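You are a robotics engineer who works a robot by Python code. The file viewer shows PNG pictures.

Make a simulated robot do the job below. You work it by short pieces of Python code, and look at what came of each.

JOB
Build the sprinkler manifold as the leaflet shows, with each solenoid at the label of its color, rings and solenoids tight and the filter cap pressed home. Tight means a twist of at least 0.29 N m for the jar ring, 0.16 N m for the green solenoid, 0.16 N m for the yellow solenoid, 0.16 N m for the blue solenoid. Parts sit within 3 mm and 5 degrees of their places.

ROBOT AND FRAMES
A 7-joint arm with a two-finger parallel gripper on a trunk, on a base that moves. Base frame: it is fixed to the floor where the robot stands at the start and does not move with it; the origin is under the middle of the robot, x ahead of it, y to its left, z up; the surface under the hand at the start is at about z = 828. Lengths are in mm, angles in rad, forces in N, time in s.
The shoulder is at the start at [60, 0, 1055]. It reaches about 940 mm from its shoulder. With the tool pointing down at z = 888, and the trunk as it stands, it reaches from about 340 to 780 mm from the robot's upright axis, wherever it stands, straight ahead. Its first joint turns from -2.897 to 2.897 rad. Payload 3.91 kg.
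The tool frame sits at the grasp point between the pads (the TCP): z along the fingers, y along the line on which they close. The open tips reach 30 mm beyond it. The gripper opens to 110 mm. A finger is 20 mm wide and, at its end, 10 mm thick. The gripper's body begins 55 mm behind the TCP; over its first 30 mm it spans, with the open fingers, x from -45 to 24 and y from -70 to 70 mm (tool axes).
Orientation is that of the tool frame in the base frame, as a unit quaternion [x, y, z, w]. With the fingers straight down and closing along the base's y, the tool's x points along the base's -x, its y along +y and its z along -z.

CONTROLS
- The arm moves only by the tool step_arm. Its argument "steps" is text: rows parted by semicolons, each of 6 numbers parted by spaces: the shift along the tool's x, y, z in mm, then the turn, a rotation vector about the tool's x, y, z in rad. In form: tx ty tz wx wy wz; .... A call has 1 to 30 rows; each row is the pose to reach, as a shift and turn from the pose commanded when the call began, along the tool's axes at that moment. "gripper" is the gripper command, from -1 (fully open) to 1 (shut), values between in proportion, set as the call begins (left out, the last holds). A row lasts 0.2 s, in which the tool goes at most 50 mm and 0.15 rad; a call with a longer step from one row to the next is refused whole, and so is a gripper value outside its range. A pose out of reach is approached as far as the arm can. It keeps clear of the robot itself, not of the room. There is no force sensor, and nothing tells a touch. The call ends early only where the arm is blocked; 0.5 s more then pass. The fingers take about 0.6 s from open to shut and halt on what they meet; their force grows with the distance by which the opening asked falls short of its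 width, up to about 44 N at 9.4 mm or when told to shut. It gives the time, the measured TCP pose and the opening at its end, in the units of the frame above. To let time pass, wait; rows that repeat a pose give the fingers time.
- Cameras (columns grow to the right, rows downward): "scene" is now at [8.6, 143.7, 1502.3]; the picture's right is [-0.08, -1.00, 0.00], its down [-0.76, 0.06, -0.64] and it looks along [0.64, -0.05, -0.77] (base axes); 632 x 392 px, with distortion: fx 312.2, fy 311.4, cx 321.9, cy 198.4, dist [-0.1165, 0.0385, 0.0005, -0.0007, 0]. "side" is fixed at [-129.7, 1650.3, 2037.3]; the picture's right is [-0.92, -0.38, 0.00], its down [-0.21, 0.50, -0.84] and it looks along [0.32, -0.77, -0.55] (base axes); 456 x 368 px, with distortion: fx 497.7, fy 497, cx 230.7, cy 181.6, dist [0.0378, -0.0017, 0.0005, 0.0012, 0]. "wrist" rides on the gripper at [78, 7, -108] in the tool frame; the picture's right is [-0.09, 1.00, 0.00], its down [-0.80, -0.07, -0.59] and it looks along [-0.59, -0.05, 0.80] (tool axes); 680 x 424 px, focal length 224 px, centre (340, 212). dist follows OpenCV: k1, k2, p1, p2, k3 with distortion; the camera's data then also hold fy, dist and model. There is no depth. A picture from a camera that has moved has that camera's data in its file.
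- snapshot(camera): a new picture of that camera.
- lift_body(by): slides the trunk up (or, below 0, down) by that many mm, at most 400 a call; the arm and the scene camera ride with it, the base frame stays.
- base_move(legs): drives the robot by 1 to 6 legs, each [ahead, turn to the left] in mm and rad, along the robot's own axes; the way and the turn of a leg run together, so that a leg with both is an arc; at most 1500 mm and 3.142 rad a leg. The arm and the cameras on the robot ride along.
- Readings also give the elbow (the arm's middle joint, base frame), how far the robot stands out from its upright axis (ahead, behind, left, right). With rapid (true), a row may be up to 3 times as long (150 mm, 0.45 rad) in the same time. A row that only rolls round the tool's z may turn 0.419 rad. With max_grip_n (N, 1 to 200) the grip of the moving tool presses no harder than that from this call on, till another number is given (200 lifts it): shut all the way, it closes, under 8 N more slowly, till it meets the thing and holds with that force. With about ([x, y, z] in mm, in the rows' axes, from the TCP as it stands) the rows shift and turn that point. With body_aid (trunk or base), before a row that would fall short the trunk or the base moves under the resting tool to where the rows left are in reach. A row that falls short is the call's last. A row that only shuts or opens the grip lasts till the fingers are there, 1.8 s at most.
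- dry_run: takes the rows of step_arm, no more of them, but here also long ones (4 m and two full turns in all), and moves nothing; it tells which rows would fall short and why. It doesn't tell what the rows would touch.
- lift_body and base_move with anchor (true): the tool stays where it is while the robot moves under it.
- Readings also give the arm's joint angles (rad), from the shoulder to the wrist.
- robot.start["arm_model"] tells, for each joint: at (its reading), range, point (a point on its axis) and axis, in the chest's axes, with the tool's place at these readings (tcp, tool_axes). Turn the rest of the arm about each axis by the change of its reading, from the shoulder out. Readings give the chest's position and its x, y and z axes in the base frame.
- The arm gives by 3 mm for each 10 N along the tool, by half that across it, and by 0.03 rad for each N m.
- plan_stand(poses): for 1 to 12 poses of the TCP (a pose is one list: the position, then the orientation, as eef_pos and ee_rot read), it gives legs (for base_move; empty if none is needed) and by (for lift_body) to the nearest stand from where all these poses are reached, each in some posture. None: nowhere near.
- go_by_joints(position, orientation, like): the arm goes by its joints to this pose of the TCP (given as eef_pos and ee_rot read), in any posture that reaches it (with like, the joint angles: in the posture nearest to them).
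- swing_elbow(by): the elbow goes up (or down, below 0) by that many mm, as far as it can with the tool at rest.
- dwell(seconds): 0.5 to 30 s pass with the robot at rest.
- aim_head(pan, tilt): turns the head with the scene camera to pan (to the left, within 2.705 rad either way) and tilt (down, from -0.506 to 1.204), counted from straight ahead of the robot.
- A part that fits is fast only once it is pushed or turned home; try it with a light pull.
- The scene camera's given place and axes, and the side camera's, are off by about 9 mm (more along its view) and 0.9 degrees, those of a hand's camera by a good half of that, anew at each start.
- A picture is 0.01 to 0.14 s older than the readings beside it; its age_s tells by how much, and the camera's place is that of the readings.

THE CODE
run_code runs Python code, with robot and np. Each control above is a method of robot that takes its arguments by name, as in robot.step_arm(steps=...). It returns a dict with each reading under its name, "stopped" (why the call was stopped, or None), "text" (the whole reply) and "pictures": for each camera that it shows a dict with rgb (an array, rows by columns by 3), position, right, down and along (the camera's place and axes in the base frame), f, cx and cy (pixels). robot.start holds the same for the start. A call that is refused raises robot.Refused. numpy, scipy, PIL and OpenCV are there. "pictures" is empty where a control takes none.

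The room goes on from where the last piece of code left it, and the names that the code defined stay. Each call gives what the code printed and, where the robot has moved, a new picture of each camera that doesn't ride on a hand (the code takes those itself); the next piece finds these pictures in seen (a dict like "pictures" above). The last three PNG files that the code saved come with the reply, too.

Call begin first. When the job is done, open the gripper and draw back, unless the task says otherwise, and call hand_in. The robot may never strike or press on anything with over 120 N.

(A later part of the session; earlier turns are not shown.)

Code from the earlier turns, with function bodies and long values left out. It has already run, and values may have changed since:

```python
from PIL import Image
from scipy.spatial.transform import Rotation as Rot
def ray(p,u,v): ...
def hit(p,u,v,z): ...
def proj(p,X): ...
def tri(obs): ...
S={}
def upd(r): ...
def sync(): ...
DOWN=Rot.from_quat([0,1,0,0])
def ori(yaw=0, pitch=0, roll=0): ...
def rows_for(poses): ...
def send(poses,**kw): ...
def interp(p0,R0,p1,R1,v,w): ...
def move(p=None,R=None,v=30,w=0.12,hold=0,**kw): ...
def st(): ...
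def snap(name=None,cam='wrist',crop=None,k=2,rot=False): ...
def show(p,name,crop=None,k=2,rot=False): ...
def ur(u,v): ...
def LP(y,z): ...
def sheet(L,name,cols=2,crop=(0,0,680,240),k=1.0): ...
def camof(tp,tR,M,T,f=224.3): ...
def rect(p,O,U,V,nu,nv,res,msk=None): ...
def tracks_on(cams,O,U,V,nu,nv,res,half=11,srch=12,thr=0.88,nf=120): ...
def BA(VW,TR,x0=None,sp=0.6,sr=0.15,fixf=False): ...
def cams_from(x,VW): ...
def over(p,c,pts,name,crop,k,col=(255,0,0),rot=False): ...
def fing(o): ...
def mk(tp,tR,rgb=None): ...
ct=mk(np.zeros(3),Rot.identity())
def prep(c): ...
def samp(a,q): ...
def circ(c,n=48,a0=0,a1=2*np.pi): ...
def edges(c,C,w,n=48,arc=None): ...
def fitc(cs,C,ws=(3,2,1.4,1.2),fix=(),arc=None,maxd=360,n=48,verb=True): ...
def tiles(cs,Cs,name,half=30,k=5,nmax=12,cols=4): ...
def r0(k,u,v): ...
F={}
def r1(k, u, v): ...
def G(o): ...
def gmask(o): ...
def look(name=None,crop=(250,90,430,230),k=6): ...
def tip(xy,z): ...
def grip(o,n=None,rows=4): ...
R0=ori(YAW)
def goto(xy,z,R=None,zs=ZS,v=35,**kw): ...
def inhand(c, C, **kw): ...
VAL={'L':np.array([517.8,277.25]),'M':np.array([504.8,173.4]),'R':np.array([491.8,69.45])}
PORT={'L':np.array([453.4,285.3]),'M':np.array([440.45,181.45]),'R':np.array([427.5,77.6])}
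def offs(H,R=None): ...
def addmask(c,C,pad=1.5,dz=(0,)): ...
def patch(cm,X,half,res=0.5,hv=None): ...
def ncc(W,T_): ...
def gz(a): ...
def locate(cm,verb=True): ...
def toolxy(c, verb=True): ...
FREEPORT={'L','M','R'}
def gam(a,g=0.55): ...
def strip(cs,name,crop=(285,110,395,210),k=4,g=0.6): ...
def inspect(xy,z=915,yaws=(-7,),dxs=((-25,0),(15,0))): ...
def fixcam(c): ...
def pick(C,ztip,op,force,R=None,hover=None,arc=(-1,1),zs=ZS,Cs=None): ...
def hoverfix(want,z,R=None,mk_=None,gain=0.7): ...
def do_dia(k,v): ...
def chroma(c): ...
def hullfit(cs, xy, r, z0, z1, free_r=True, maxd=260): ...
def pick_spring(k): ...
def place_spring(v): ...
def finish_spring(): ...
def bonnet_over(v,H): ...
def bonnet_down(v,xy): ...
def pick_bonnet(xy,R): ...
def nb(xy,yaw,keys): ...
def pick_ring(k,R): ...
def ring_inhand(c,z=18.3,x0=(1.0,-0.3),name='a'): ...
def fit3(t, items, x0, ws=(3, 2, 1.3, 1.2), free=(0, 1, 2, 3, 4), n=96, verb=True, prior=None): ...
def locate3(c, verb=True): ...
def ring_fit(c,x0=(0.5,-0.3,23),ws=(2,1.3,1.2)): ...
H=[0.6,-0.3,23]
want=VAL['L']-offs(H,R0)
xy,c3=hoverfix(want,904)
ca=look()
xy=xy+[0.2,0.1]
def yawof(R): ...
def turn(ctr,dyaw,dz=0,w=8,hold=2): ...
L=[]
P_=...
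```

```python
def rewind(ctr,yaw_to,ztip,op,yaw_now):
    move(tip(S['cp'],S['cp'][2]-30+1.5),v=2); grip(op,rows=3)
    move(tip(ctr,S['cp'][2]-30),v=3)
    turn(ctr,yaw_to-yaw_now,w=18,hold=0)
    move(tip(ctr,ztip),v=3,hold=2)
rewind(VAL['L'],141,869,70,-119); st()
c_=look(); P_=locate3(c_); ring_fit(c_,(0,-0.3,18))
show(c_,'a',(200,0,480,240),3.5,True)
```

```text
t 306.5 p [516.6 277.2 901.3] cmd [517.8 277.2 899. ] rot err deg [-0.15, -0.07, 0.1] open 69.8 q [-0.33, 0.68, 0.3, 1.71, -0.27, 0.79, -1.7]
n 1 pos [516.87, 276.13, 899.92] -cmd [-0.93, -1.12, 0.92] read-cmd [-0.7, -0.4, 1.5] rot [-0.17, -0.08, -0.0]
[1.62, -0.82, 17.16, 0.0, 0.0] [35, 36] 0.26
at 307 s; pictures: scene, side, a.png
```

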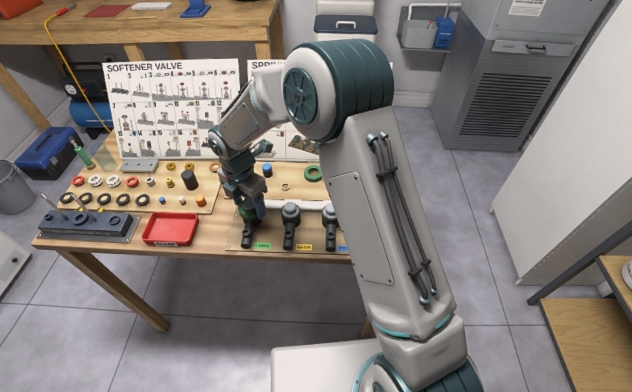

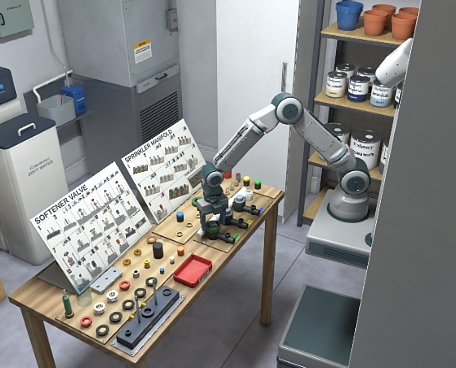

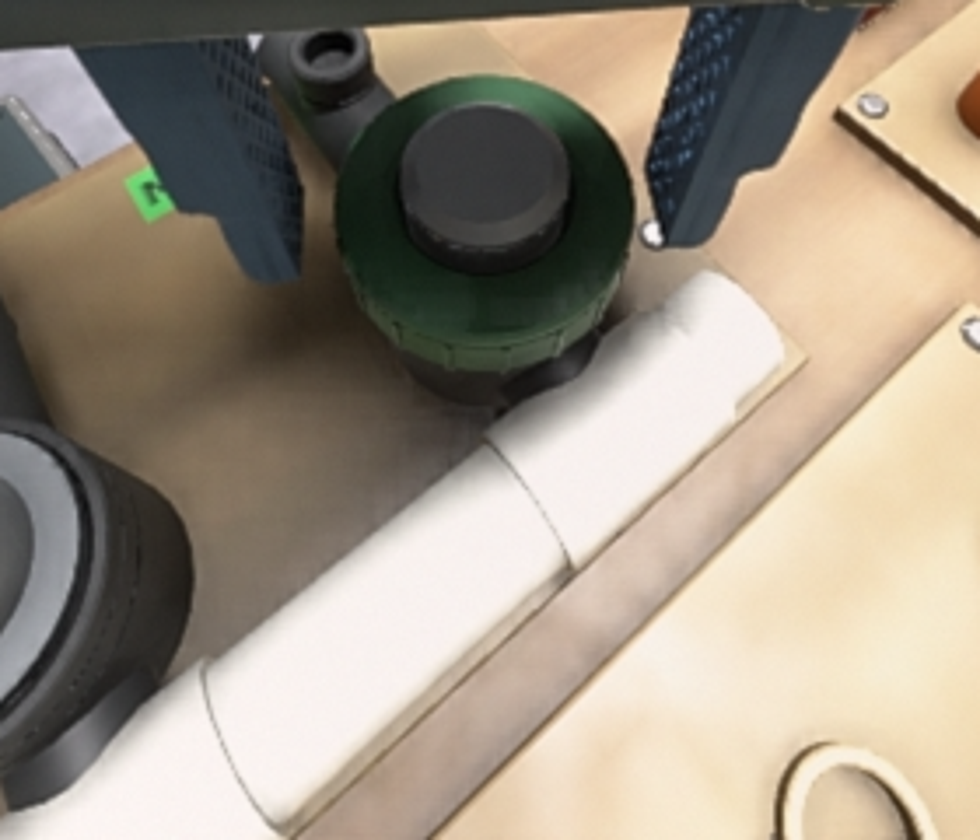

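```python
def band(c,H,r,dz0,dz1,span=50):
    a=np.radians(np.arange(-span,span+.01,0.5));zs=np.linspace(H[2]+dz0,H[2]+dz1,12)
    X=np.stack([H[0]+r*np.cos(a)[None]+0*zs[:,None],H[1]+r*np.sin(a)[None]+0*zs[:,None],zs[:,None]+0*a[None]],-1)
    q=proj(ct,X.reshape(-1,3)).reshape(len(zs),len(a),2)
    im=samp(c['rgb'].astype(np.float32),q);g=np.log(im.mean((0,2))+5)
    from scipy.ndimage import gaussian_filter1d as g1
    return im,g1(g,1)-g1(g,8)
def slip(b0,b1,mx=9):
    ss=np.arange(-2*mx,2*mx+1);m=2*mx
    cc=[np.corrcoef(b0[m:-m],np.roll(b1,-s_)[m:-m])[0,1] for s_ in ss];j=int(np.argmax(cc));return ss[j]*0.5,round(cc[j],2)
def lag(c): return np.degrees((c['tR']*S['cR'].inv()).as_rotvec())[2]
YW={}
def screw(ctr,H,r,dzb,step,nsteps,pitch,lagstop,ymin=-128,name='b'):
    c_=look(); im,b0=band(c_,H,r,*dzb); ims=[im]
    for i in range(nsteps):
        if YW['y']-step<ymin: print('end of stroke');break
        turn(ctr,-step,dz=-pitch*step/360,w=5); YW['y']-=step; YW['tot']+=step
        c_=look(); im,b1=band(c_,H,r,*dzb); ims.append(im); sl=slip(b0,b1); b0=b1
        print('yaw %d tot %d q7 %.2f open %.1f lag %.2f dz %.1f z %.1f slip'%(YW['y'],YW['tot'],S['q'][6],S['open'],lag(c_),(c_['mp']-c_['cp'])[2],c_['mp'][2]),sl)
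        if lag(c_)>lagstop or (abs(sl[0])>2.5 and sl[1]>0.6): break
    a=np.vstack(ims);a=a/np.percentile(a,99)*255
    Image.fromarray(np.clip(a,0,255).astype(np.uint8)).resize((a.shape[1]*4,a.shape[0]*3),Image.BICUBIC).save(name+'.png')
    return c_
move(tip(VAL['L']+[0.4,0.4],868.5),hold=1)
print(grip(0,15,rows=6)); YW=dict(y=141,tot=112)
move(tip(VAL['L']+[0.2,0.2],867.5),hold=1)
HR=[0,-0.3,18]
c_=screw(VAL['L'],HR,29.2,(5,13),14,19,2.5,0.45)
show(c_,'a',(270,90,410,230),5,True)
```

```text
56.3
yaw 127 tot 126 q7 -1.50 open 56.3 lag 0.19 dz 1.2 z 898.6 slip (np.float64(0.0), np.float64(0.96))
yaw 113 tot 140 q7 -1.30 open 56.3 lag 0.27 dz 1.5 z 898.9 slip (np.float64(0.0), np.float64(0.95))
yaw 99 tot 154 q7 -1.09 open 56.3 lag -0.10 dz 1.0 z 898.2 slip (np.float64(0.0), np.float64(0.94))
yaw 85 tot 168 q7 -0.90 open 56.3 lag 0.32 dz 1.6 z 898.7 slip (np.float64(0.0), np.float64(0.93))
yaw 71 tot 182 q7 -0.70 open 56.4 lag 0.02 dz 1.4 z 898.4 slip (np.float64(0.0), np.float64(0.78))
yaw 57 tot 196 q7 -0.50 open 56.4 lag 0.21 dz 2.0 z 898.9 slip (np.float64(0.0), np.float64(0.88))
yaw 43 tot 210 q7 -0.30 open 56.4 lag 0.29 dz 1.8 z 898.6 slip (np.float64(0.0), np.float64(0.9))
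yaw 29 tot 224 q7 -0.09 open 56.0 lag -0.04 dz 1.3 z 898.1 slip (np.float64(0.0), np.float64(0.85))
yaw 15 tot 238 q7 0.12 open 55.8 lag 0.12 dz 1.8 z 898.4 slip (np.float64(-1.0), np.float64(0.81))
yaw 1 tot 252 q7 0.32 open 55.8 lag 0.10 dz 1.6 z 898.2 slip (np.float64(0.0), np.float64(0.89))
yaw -13 tot 266 q7 0.50 open 55.8 lag 0.20 dz 1.3 z 897.7 slip (np.float64(0.0), np.float64(0.91))
yaw -27 tot 280 q7 0.71 open 55.8 lag 0.14 dz 2.2 z 898.6 slip (np.float64(0.0), np.float64(0.89))
yaw -41 tot 294 q7 0.92 open 55.8 lag 0.15 dz 1.4 z 897.7 slip (np.float64(0.0), np.float64(0.82))
yaw -55 tot 308 q7 1.12 open 55.8 lag 0.11 dz 1.8 z 898.0 slip (np.float64(0.0), np.float64(0.88))
yaw -69 tot 322 q7 1.33 open 55.8 lag 0.03 dz 1.0 z 897.1 slip (np.float64(0.0), np.float64(0.86))
yaw -83 tot 336 q7 1.54 open 55.8 lag 0.35 dz 1.8 z 897.8 slip (np.float64(0.0), np.float64(0.88))
yaw -97 tot 350 q7 1.74 open 55.8 lag 0.15 dz 0.4 z 896.3 slip (np.float64(0.0), np.float64(0.94))
yaw -111 tot 364 q7 1.95 open 55.8 lag 0.14 dz 1.4 z 897.2 slip (np.float64(-0.5), np.float64(0.81))
yaw -125 tot 378 q7 2.17 open 55.8 lag 0.01 dz 0.7 z 896.4 slip (np.float64(0.0), np.float64(0.95))
at 332 s; pictures: scene, side, b.png, a.png
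```

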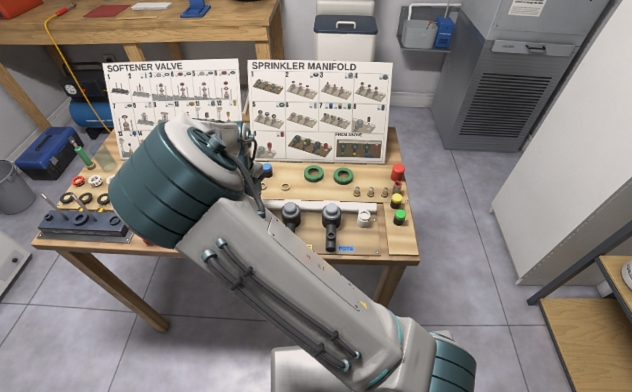

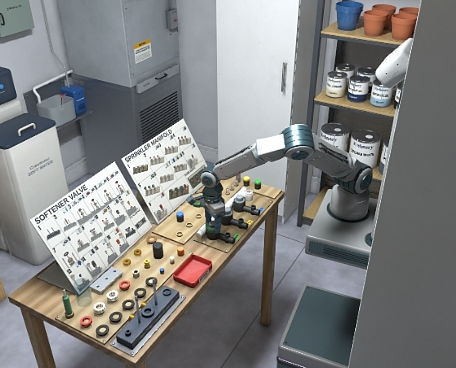

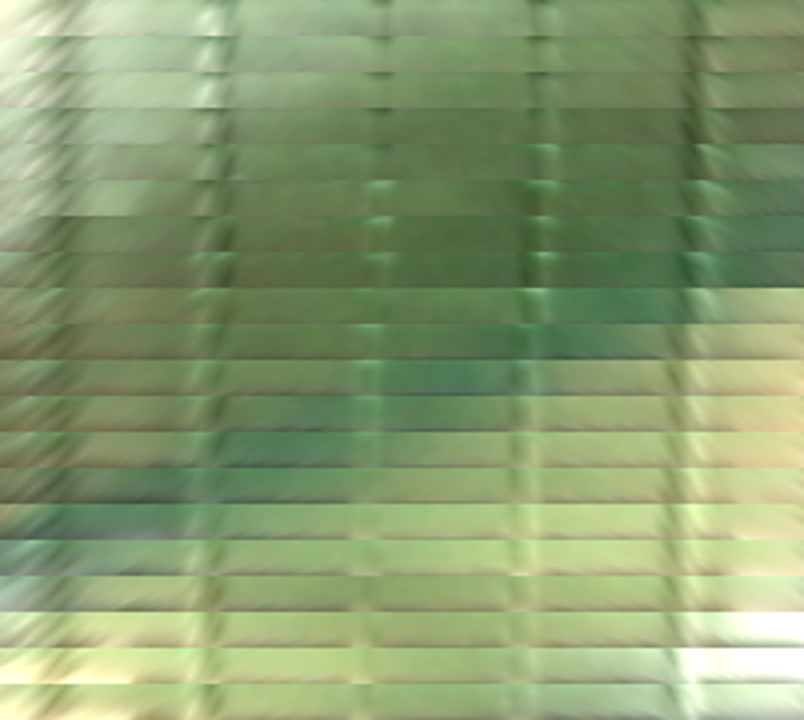

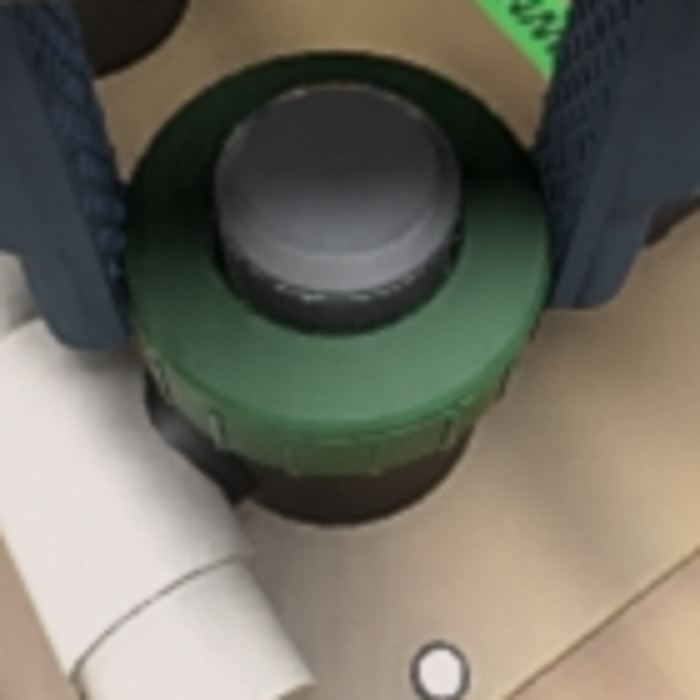

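```python
def stroke(ctr,ztip,op,force,H,r,dzb,step=14,lagstop=0.5,y0=141,pitch=2.7,n=19,off=(0.3,0.3),ymin=-128):
    rewind(ctr,y0,ztip,op,YW['y']); YW['y']=y0
    move(tip(ctr+off,ztip),hold=1)
    print('grip',grip(0,force,rows=6))
    move(tip(ctr+np.array(off)/2,ztip-0.7),hold=1)
    return screw(ctr,H,r,dzb,step,n,pitch,lagstop,ymin=ymin)
c_=stroke(VAL['L'],866.3,70,15,HR,29.2,(5,13))
show(c_,'a',(270,90,410,230),5,True)
```

```text
grip 56.5
yaw 127 tot 392 q7 -1.50 open 56.5 lag 0.25 dz 0.9 z 896.4 slip (np.float64(0.0), np.float64(0.92))
yaw 113 tot 406 q7 -1.30 open 56.5 lag 0.24 dz 0.5 z 895.9 slip (np.float64(0.0), np.float64(0.94))
yaw 99 tot 420 q7 -1.10 open 56.5 lag 0.15 dz 0.2 z 895.5 slip (np.float64(0.0), np.float64(0.94))
yaw 85 tot 434 q7 -0.90 open 56.5 lag 0.18 dz 0.3 z 895.5 slip (np.float64(0.0), np.float64(0.92))
yaw 71 tot 448 q7 -0.69 open 56.5 lag 0.04 dz -0.0 z 895.1 slip (np.float64(0.0), np.float64(0.94))
yaw 57 tot 462 q7 -0.51 open 56.5 lag 0.14 dz -0.4 z 894.6 slip (np.float64(0.0), np.float64(0.93))
yaw 43 tot 476 q7 -0.31 open 56.5 lag 0.06 dz 0.1 z 894.9 slip (np.float64(0.0), np.float64(0.89))
yaw 29 tot 490 q7 -0.10 open 56.5 lag 0.28 dz 0.6 z 895.3 slip (np.float64(0.0), np.float64(0.92))
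yaw 15 tot 504 q7 0.10 open 56.5 lag 0.14 dz 0.5 z 895.1 slip (np.float64(0.0), np.float64(0.89))
yaw 1 tot 518 q7 0.31 open 56.5 lag -0.03 dz 0.3 z 894.9 slip (np.float64(0.0), np.float64(0.92))
yaw -13 tot 532 q7 0.52 open 56.5 lag 0.09 dz 0.8 z 895.2 slip (np.float64(0.0), np.float64(0.92))
yaw -27 tot 546 q7 0.72 open 56.6 lag 0.08 dz 1.2 z 895.6 slip (np.float64(0.0), np.float64(0.89))
yaw -41 tot 560 q7 0.92 open 56.4 lag 0.12 dz 2.0 z 896.2 slip (np.float64(0.0), np.float64(0.77))
yaw -55 tot 574 q7 1.11 open 56.4 lag 0.07 dz 1.4 z 895.5 slip (np.float64(0.0), np.float64(0.88))
yaw -69 tot 588 q7 1.32 open 56.4 lag 0.03 dz 1.0 z 895.1 slip (np.float64(0.0), np.float64(0.92))
yaw -83 tot 602 q7 1.53 open 56.4 lag 0.13 dz 1.8 z 895.7 slip (np.float64(0.0), np.float64(0.94))
yaw -97 tot 616 q7 1.75 open 56.4 lag -0.01 dz 1.6 z 895.4 slip (np.float64(0.0), np.float64(0.94))
yaw -111 tot 630 q7 1.95 open 56.4 lag 0.38 dz 1.6 z 895.3 slip (np.float64(0.0), np.float64(0.92))
yaw -125 tot 644 q7 2.16 open 56.4 lag 0.02 dz 0.7 z 894.3 slip (np.float64(0.0), np.float64(0.92))
at 362 s; pictures: scene, side, b.png, a.png
```

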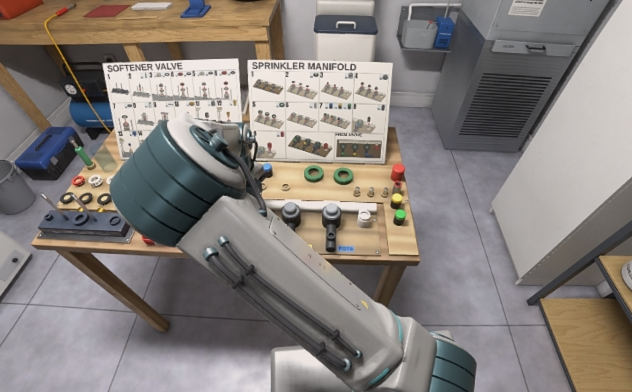

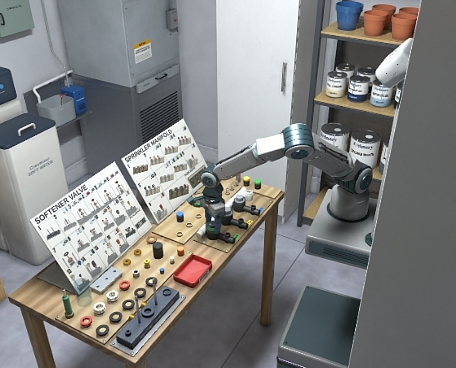

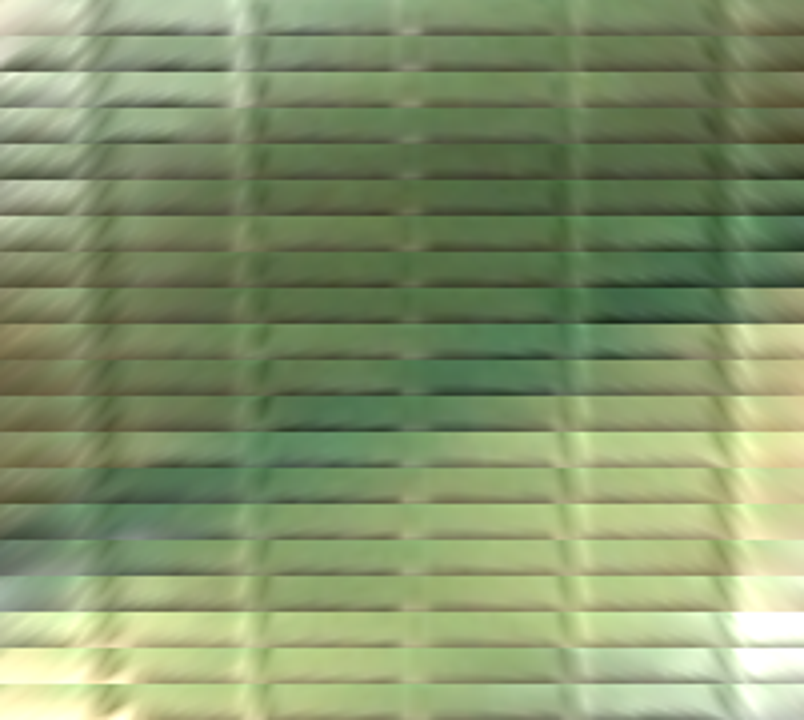

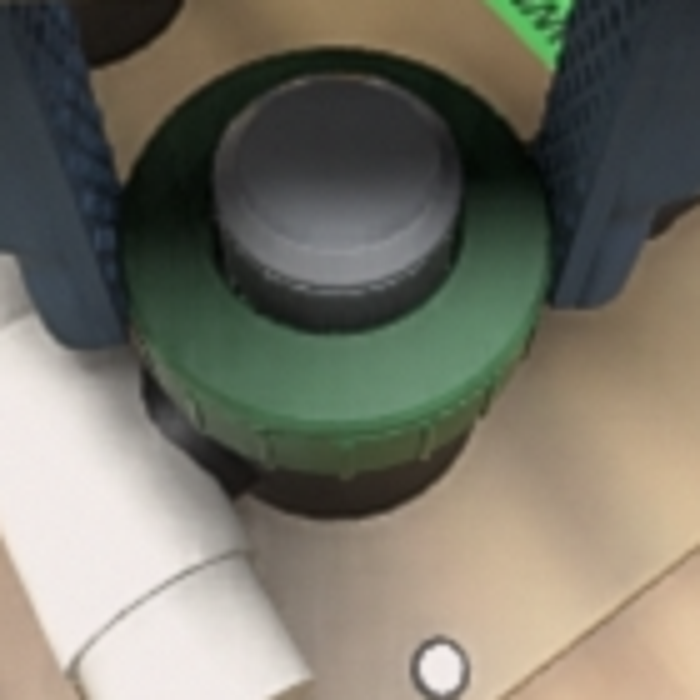

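```python
z0=S['cp'][2]
move(S['cp']+[0,0,4],v=2,hold=2); cpull=look(); locate3(cpull)
move(S['cp']-[0,0,4],v=2,hold=2); cp2=look(); locate3(cp2)
strip([cpull,cp2],'c',crop=(270,90,410,230),k=4)
```

```text
n 2 pos [517.93, 276.95, 894.55] -cmd [0.29, -0.44, -3.05] read-cmd [-0.1, -0.3, -3.4] rot [0.37, -0.22, -0.05]
n 2 pos [517.93, 276.95, 894.5] -cmd [0.29, -0.44, 0.9] read-cmd [-0.2, -0.3, 0.7] rot [0.39, -0.26, -0.04]
at 364 s; pictures: scene, side, c.png
```

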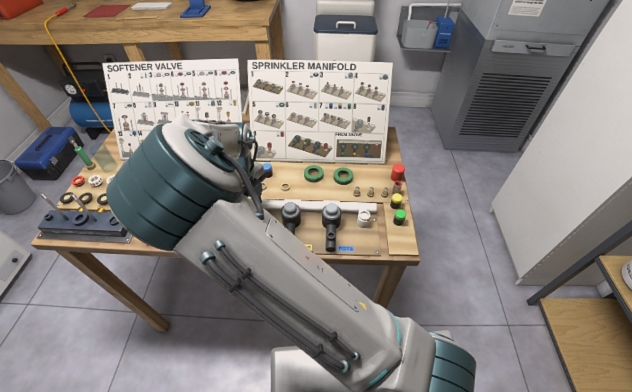

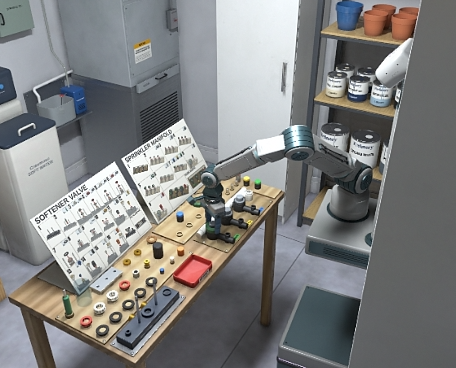

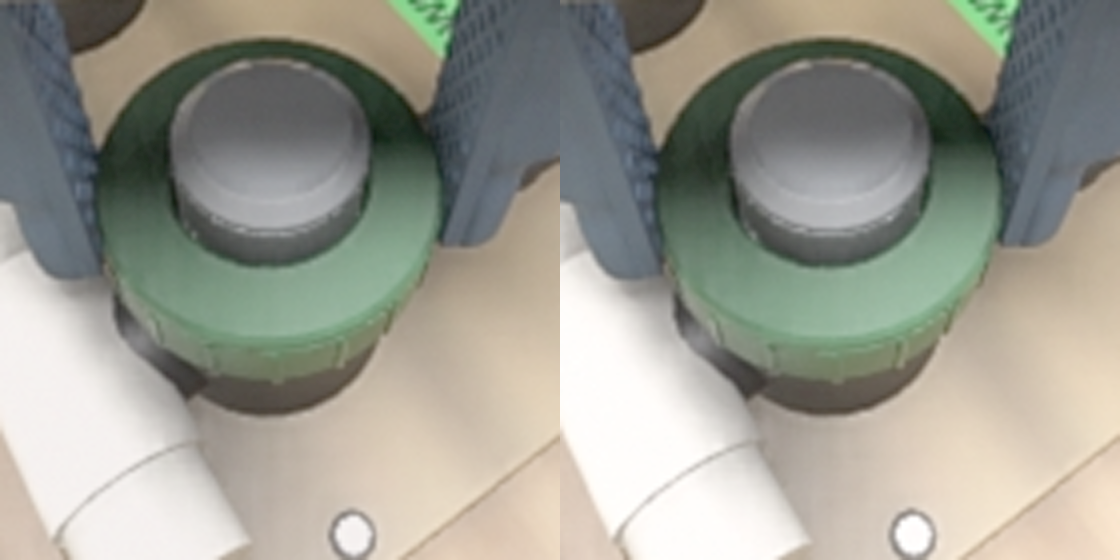

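```python
c_=stroke(VAL['L'],865,70,15,[0,-0.3,17.5],29.2,(5,13),pitch=2.3)
show(c_,'a',(270,90,410,230),5,True)
```

```text
grip 56.9
yaw 127 tot 658 q7 -1.50 open 56.9 lag 0.29 dz 0.8 z 895.0 slip (np.float64(0.0), np.float64(0.95))
yaw 113 tot 672 q7 -1.30 open 56.9 lag 0.24 dz 0.3 z 894.4 slip (np.float64(0.0), np.float64(0.96))
yaw 99 tot 686 q7 -1.10 open 56.9 lag 0.30 dz 0.5 z 894.6 slip (np.float64(0.0), np.float64(0.92))
yaw 85 tot 700 q7 -0.92 open 56.9 lag 0.02 dz 0.9 z 894.9 slip (np.float64(0.0), np.float64(0.94))
yaw 71 tot 714 q7 -0.72 open 56.9 lag 0.30 dz 0.6 z 894.5 slip (np.float64(0.0), np.float64(0.91))
yaw 57 tot 728 q7 -0.51 open 56.9 lag 0.15 dz 1.1 z 894.8 slip (np.float64(0.0), np.float64(0.87))
yaw 43 tot 742 q7 -0.31 open 57.2 lag 0.26 dz 0.5 z 894.2 slip (np.float64(0.0), np.float64(0.92))
yaw 29 tot 756 q7 -0.10 open 57.2 lag 0.14 dz 0.5 z 894.1 slip (np.float64(0.0), np.float64(0.89))
yaw 15 tot 770 q7 0.10 open 57.2 lag 0.21 dz 0.4 z 893.9 slip (np.float64(0.0), np.float64(0.85))
yaw 1 tot 784 q7 0.30 open 57.0 lag 0.23 dz 0.1 z 893.5 slip (np.float64(0.0), np.float64(0.89))
yaw -13 tot 798 q7 0.51 open 56.8 lag 0.26 dz 0.1 z 893.4 slip (np.float64(0.0), np.float64(0.87))
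yaw -27 tot 812 q7 0.71 open 57.0 lag 0.05 dz 0.7 z 893.9 slip (np.float64(0.0), np.float64(0.89))
yaw -41 tot 826 q7 0.90 open 57.0 lag 0.17 dz 0.2 z 893.3 slip (np.float64(0.0), np.float64(0.88))
yaw -55 tot 840 q7 1.11 open 57.0 lag 0.21 dz 0.7 z 893.8 slip (np.float64(0.0), np.float64(0.9))
yaw -69 tot 854 q7 1.32 open 57.0 lag 0.10 dz 0.2 z 893.1 slip (np.float64(0.0), np.float64(0.92))
yaw -83 tot 868 q7 1.53 open 57.0 lag 0.14 dz 0.7 z 893.6 slip (np.float64(0.0), np.float64(0.9))
yaw -97 tot 882 q7 1.74 open 56.6 lag 0.08 dz 0.7 z 893.4 slip (np.float64(0.0), np.float64(0.95))
yaw -111 tot 896 q7 1.95 open 56.5 lag 0.06 dz 0.8 z 893.5 slip (np.float64(0.5), np.float64(0.87))
yaw -125 tot 910 q7 2.15 open 56.5 lag 0.21 dz 0.4 z 893.0 slip (np.float64(0.0), np.float64(0.95))
at 395 s; pictures: scene, side, b.png, a.png
```

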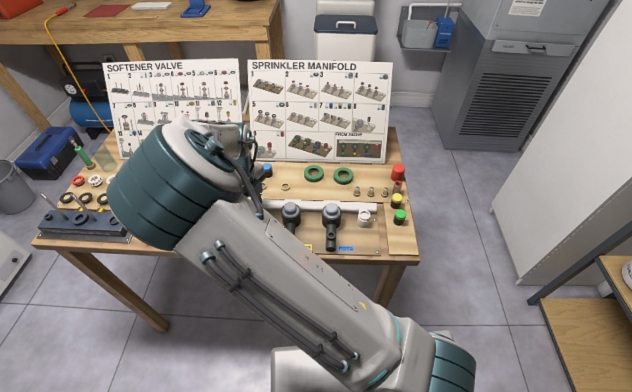

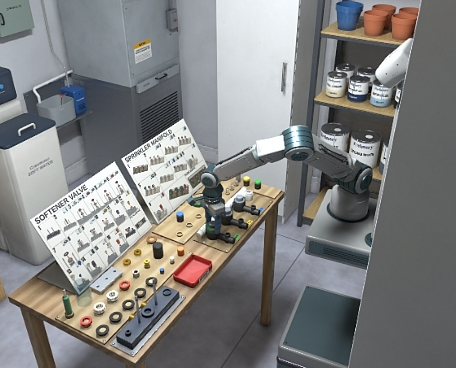

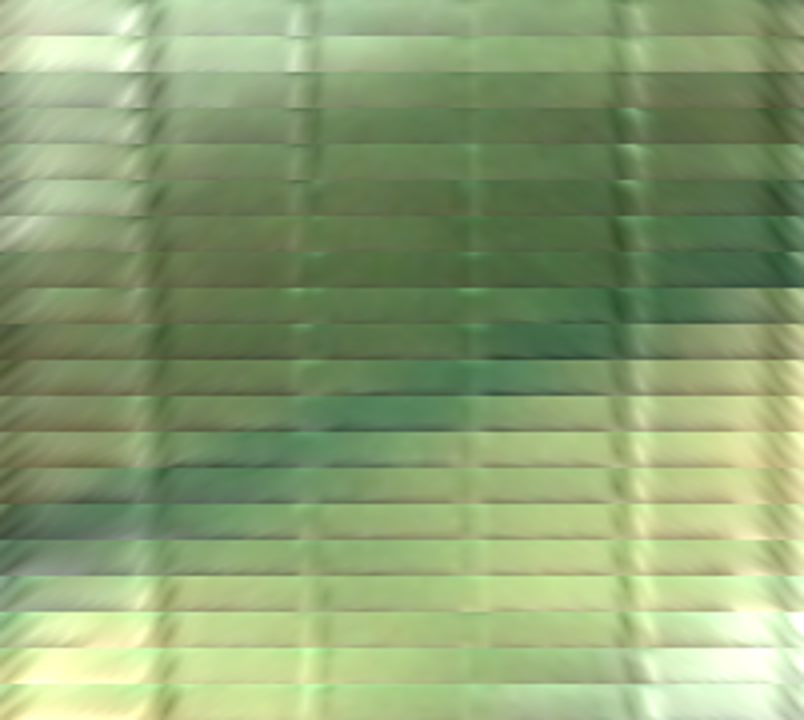

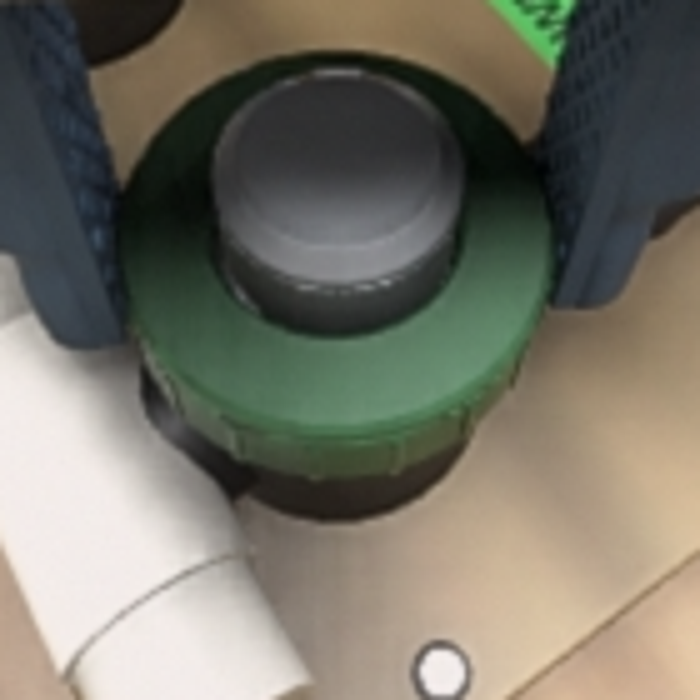

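```python
c_=stroke(VAL['L'],864,70,15,[0,-0.3,18],29.2,(5,13),pitch=2.2)
show(c_,'a',(270,90,410,230),5,True)
```

```text
grip 57.3
yaw 127 tot 924 q7 -1.51 open 57.3 lag 0.15 dz 0.9 z 894.1 slip (np.float64(0.0), np.float64(0.91))
yaw 113 tot 938 q7 -1.31 open 57.3 lag 0.19 dz 1.5 z 894.6 slip (np.float64(0.0), np.float64(0.85))
yaw 99 tot 952 q7 -1.10 open 57.3 lag 0.05 dz 1.1 z 894.1 slip (np.float64(0.0), np.float64(0.87))
yaw 85 tot 966 q7 -0.90 open 57.3 lag 0.08 dz 1.0 z 893.9 slip (np.float64(0.0), np.float64(0.91))
yaw 71 tot 980 q7 -0.72 open 57.3 lag 0.15 dz 0.7 z 893.6 slip (np.float64(0.0), np.float64(0.85))
yaw 57 tot 994 q7 -0.51 open 57.3 lag 0.09 dz 0.1 z 892.9 slip (np.float64(0.0), np.float64(0.88))
yaw 43 tot 1008 q7 -0.31 open 57.3 lag 0.37 dz 0.9 z 893.6 slip (np.float64(0.0), np.float64(0.9))
yaw 29 tot 1022 q7 -0.10 open 57.3 lag 0.21 dz 0.3 z 892.9 slip (np.float64(0.0), np.float64(0.89))
yaw 15 tot 1036 q7 0.10 open 57.3 lag 0.25 dz 0.4 z 892.9 slip (np.float64(0.0), np.float64(0.88))
yaw 1 tot 1050 q7 0.30 open 57.3 lag 0.22 dz 0.6 z 893.0 slip (np.float64(0.0), np.float64(0.9))
yaw -13 tot 1064 q7 0.51 open 57.3 lag 0.29 dz 0.6 z 893.0 slip (np.float64(0.0), np.float64(0.9))
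yaw -27 tot 1078 q7 0.71 open 57.3 lag 0.53 dz -0.3 z 892.0 slip (np.float64(0.0), np.float64(0.87))
at 418 s; pictures: scene, side, b.png, a.png
```

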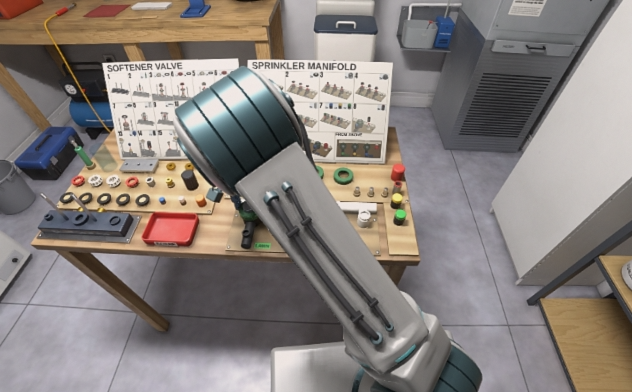

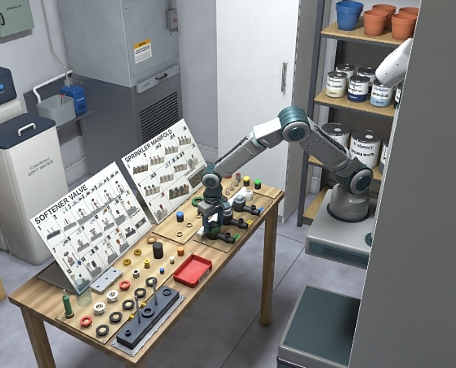

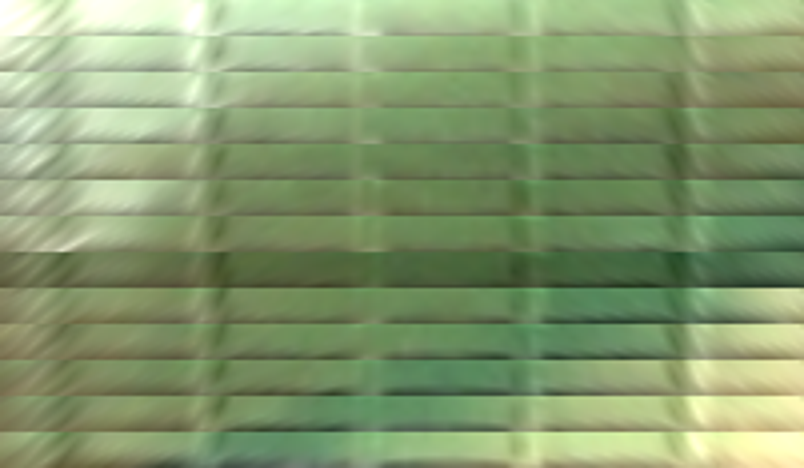

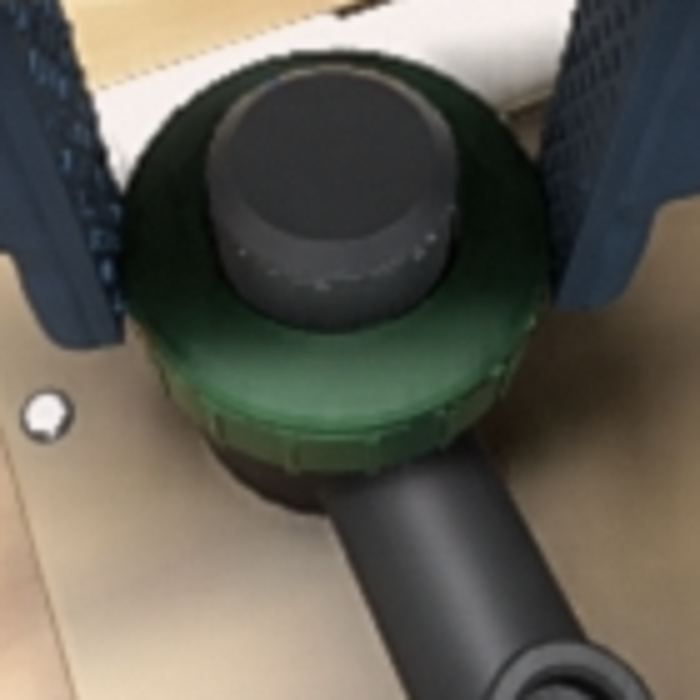

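```python
c_=screw(VAL['L'],[0,-0.3,18],29.2,(5,13),5,8,2.2,1.1)
```

```text
yaw -32 tot 1083 q7 0.76 open 57.3 lag 0.59 dz 0.6 z 892.9 slip (np.float64(0.0), np.float64(0.89))
yaw -37 tot 1088 q7 0.84 open 57.3 lag 0.52 dz 0.6 z 892.9 slip (np.float64(-0.5), np.float64(0.87))
yaw -42 tot 1093 q7 0.91 open 57.3 lag 0.61 dz 0.2 z 892.4 slip (np.float64(0.0), np.float64(0.88))
yaw -47 tot 1098 q7 0.98 open 57.5 lag 0.82 dz 0.2 z 892.3 slip (np.float64(-0.5), np.float64(0.85))
yaw -52 tot 1103 q7 1.05 open 57.5 lag 0.72 dz 0.4 z 892.5 slip (np.float64(-1.0), np.float64(0.77))
yaw -57 tot 1108 q7 1.13 open 57.7 lag 0.76 dz 0.7 z 892.8 slip (np.float64(-2.5), np.float64(0.78))
yaw -62 tot 1113 q7 1.20 open 57.5 lag 0.76 dz 0.0 z 892.1 slip (np.float64(-4.0), np.float64(0.75))
at 423 s; pictures: scene, side, b.png
```

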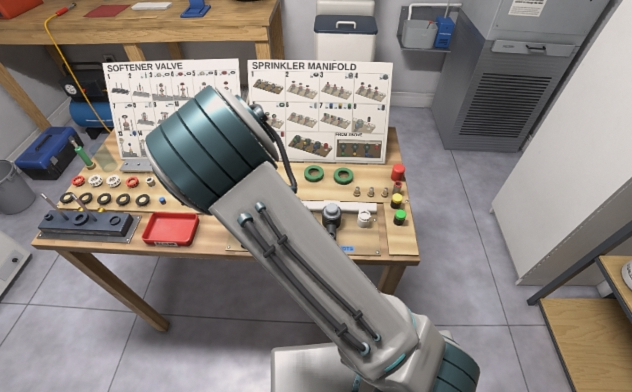

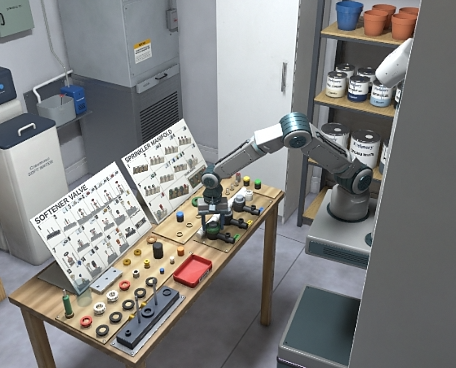

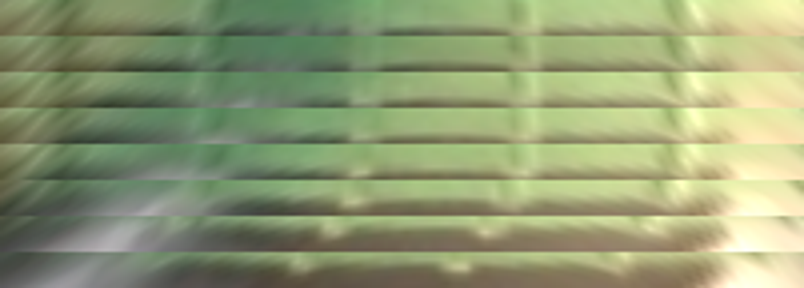

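```python
def final_tight(ctr,ztip,op,force,H,r,dzb,lagstop,y0=20,step=4,n=14):
    rewind(ctr,y0,ztip,op,YW['y']); YW['y']=y0
    c0=look(); l0=lag(c0); print('free lag %.2f'%l0)
    print('grip',grip(0,force,rows=6)); c1=look(); print('lag after grip %.2f'%lag(c1))
    return screw(ctr,H,r,dzb,step,n,0,lagstop)
c_=final_tight(VAL['L'],864,70,22,[0,-0.3,19],29.2,(5,12),1.15)
show(c_,'a',(270,90,410,230),5,True)
```

```text
free lag 0.01
grip 56.3
lag after grip 0.00
yaw 16 tot 1117 q7 0.07 open 55.7 lag 0.73 dz 0.1 z 894.1 slip (np.float64(-2.5), np.float64(0.69))
yaw 12 tot 1121 q7 0.13 open 55.6 lag 0.63 dz 0.8 z 894.8 slip (np.float64(-1.0), np.float64(0.76))
yaw 8 tot 1125 q7 0.18 open 55.6 lag 1.18 dz 0.3 z 894.3 slip (np.float64(0.0), np.float64(0.87))
at 432 s; pictures: scene, side, b.png, a.png
```

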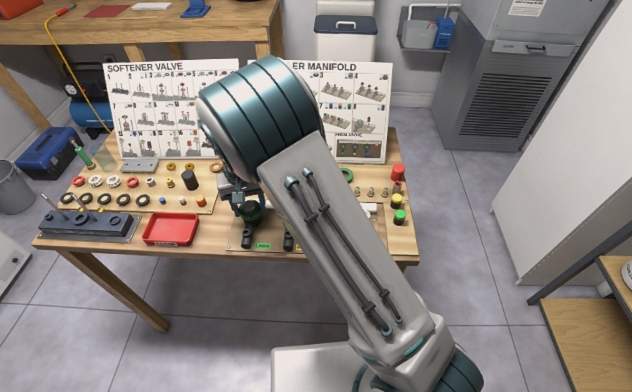

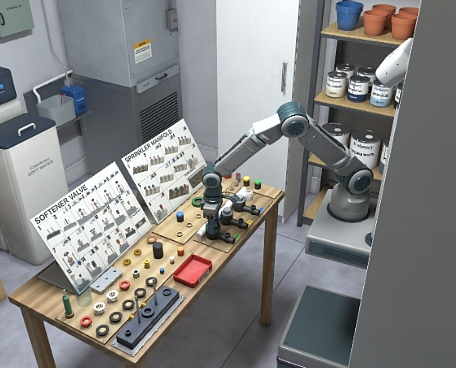

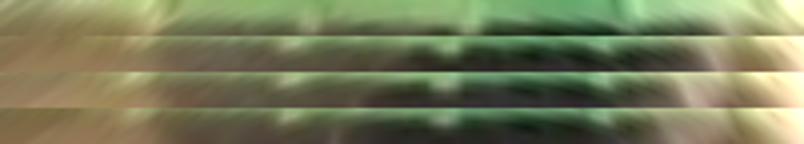

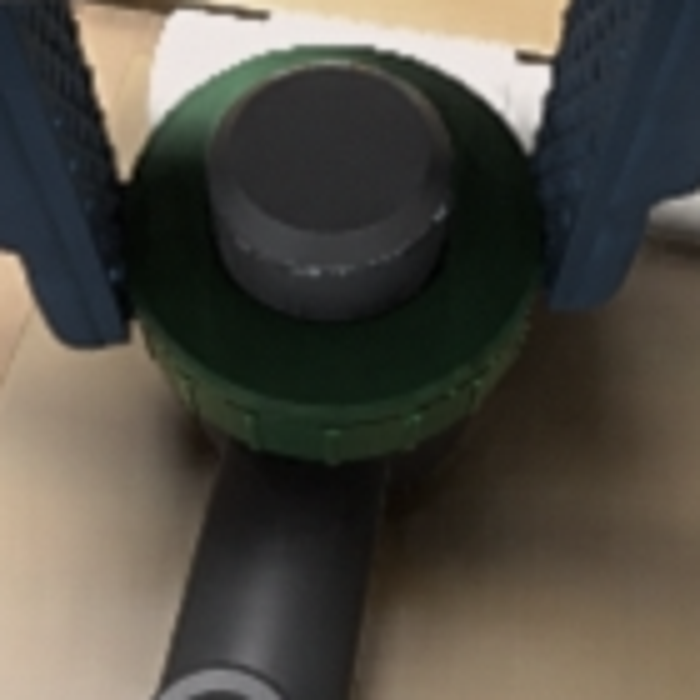

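```python
locate3(c_)
c_=screw(VAL['L'],[-1.5,-0.3,18],29.2,(5,12),3,2,0,1.4); locate3(c_)
```

```text
n 3 pos [515.75, 276.93, 894.01] -cmd [-2.05, -0.32, 0.01] read-cmd [-2.0, -0.1, 0.3] rot [0.0, 0.25, 1.18]
yaw 5 tot 1128 q7 0.23 open 55.6 lag 1.13 dz -0.2 z 893.8 slip (np.float64(0.0), np.float64(0.93))
yaw 2 tot 1131 q7 0.27 open 55.6 lag 1.26 dz 0.4 z 894.4 slip (np.float64(0.0), np.float64(0.93))
n 4 pos [515.23, 277.33, 893.93] -cmd [-2.57, 0.08, -0.07] read-cmd [-2.9, -0.0, 0.4] rot [-0.03, 0.15, 1.26]
at 433 s; pictures: scene, side, b.png
```

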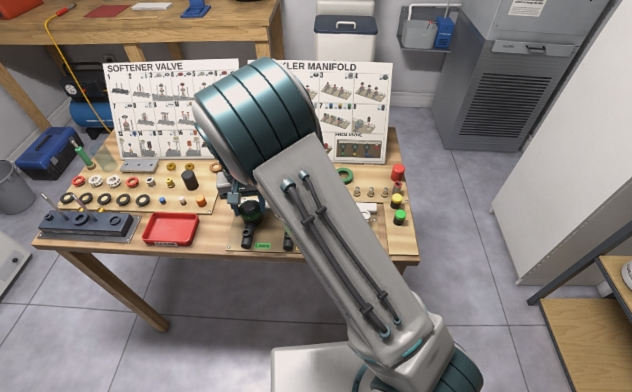

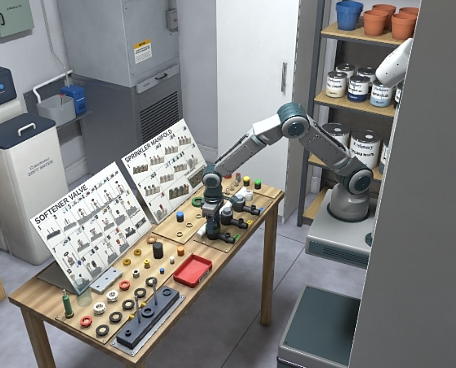

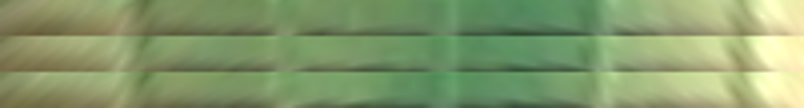

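```python
def letgo(ctr,op,zup=925):
    turn(ctr,0.8,hold=0); YW['y']+=0.8
    grip(op,rows=4); move(tip(ctr,zup),v=10)
letgo(VAL['L'],70)
k='r2';xy=(F[k][:2]+F[k+'h'][:2])/2; F['r3'][:2]-xy
goto(xy,858,ori(12),zs=925); c=look()
A=fitc([c],[*xy,843.2,16.25],fix=(2,3),ws=(1.5,1.2)); print(A[:2]-c['tp'][:2])
for z in (840,837,835,833,831.5):
    move(tip(xy,z),v=5,hold=2); c0=look(); B=fitc([c0],[*F['r3'][:2],843.2,16.25],fix=(3,),ws=(2,1.5,1.2),verb=False)
    print(z,c0['mp']-c0['cp'],np.degrees((c0['tR']*S['cR'].inv()).as_rotvec()).round(2).tolist(),S['q'].round(3).tolist(),S['r']['chest position'])
    if (c0['mp']-c0['cp'])[2]>2:break
show(c0,'a',(150,0,530,300),3,True)
```

```text
[666.56, 103.42, 843.2, 16.25] views 1 n 44 med 0.24
[2.1 0.6]
840 [-1.1  1.  -0.4] [0.03, -0.18, 0.05] [-0.333, 0.897, -0.271, 1.377, 0.269, 0.901, -0.218] [0.6, 0.2, 1054.7]
837 [-1.3  0.2 -0. ] [0.05, -0.18, 0.12] [-0.332, 0.901, -0.269, 1.377, 0.271, 0.895, -0.218] [0.6, 0.2, 1054.7]
835 [-0.5  0.4 -0.3] [0.02, -0.16, 0.12] [-0.332, 0.904, -0.269, 1.377, 0.271, 0.892, -0.22] [0.6, 0.2, 1054.7]
833 [-1.  -0.2  1.1] [-0.0, -0.21, 0.13] [-0.33, 0.906, -0.267, 1.379, 0.271, 0.89, -0.222] [0.6, 0.2, 1054.7]
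831.5 [ 0.1  0.7 -0.6] [0.01, -0.17, 0.08] [-0.33, 0.909, -0.267, 1.377, 0.272, 0.887, -0.22] [0.6, 0.2, 1054.7]
at 444 s; pictures: scene, side, a.png
```

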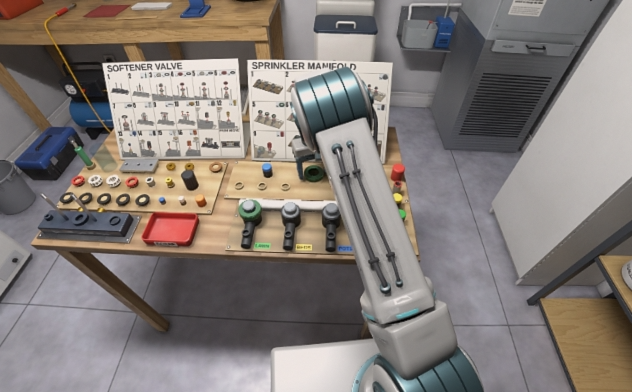

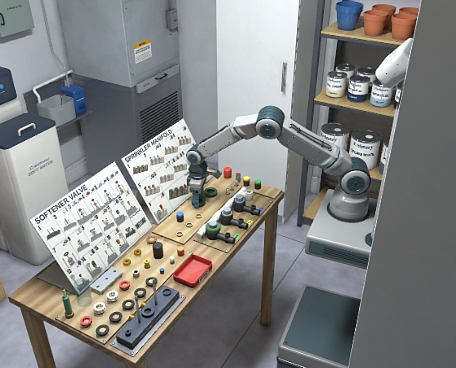

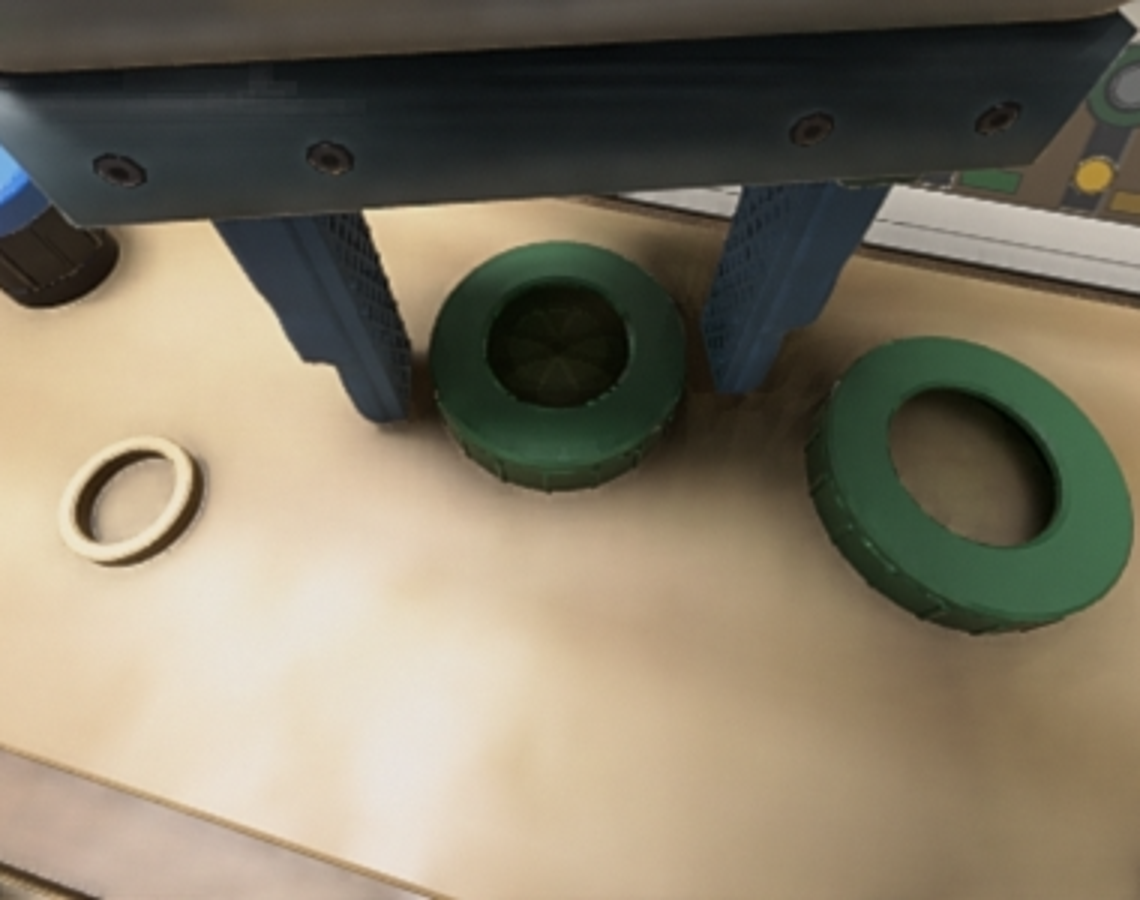

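```python
def ring_fit(c,z,x0=(0,-0.3),ws=(2.5,1.5,1.2),free=(0,1)):
    t=dict(ct);t['rgb']=c['rgb']
    return fit3(t,[(0,28.9,(-1,-0.3)),(0,16.3,(0.0,1))],[*x0,z,0,0],free=free,ws=ws)[0]
h=ring_fit(c0,18.3,(-1,0))
move(S['cp']+[*offs([h[0],h[1]+0.3]),0],hold=2); c0=look(); h=ring_fit(c0,18.3)
print(grip(0,15,rows=6)); c1=look(); ring_fit(c1,18.3); print(c1['mp']-c1['cp'])
move(tip(S['cp'],900),v=10,hold=1); c2=look(); H=ring_fit(c2,18.3); ring_fit(c2,18.3,free=(0,1,2))
strip([c0,c1,c2],'a',crop=(275,95,405,225),k=3.4)
```

```text
[-1.06, 0.21, 18.3, 0.0, 0.0] [39, 48] 0.34
[-0.7, -0.94, 18.3, 0.0, 0.0] [38, 48] 0.25
56.7
[-0.78, -0.4, 18.3, 0.0, 0.0] [37, 48] 0.29
[-1.4 -0.3  0.1]
[-0.29, -0.32, 18.3, 0.0, 0.0] [37, 48] 0.21
[0.01, -0.33, 17.77, 0.0, 0.0] [37, 48] 0.2
at 449 s; pictures: scene, side, a.png
```

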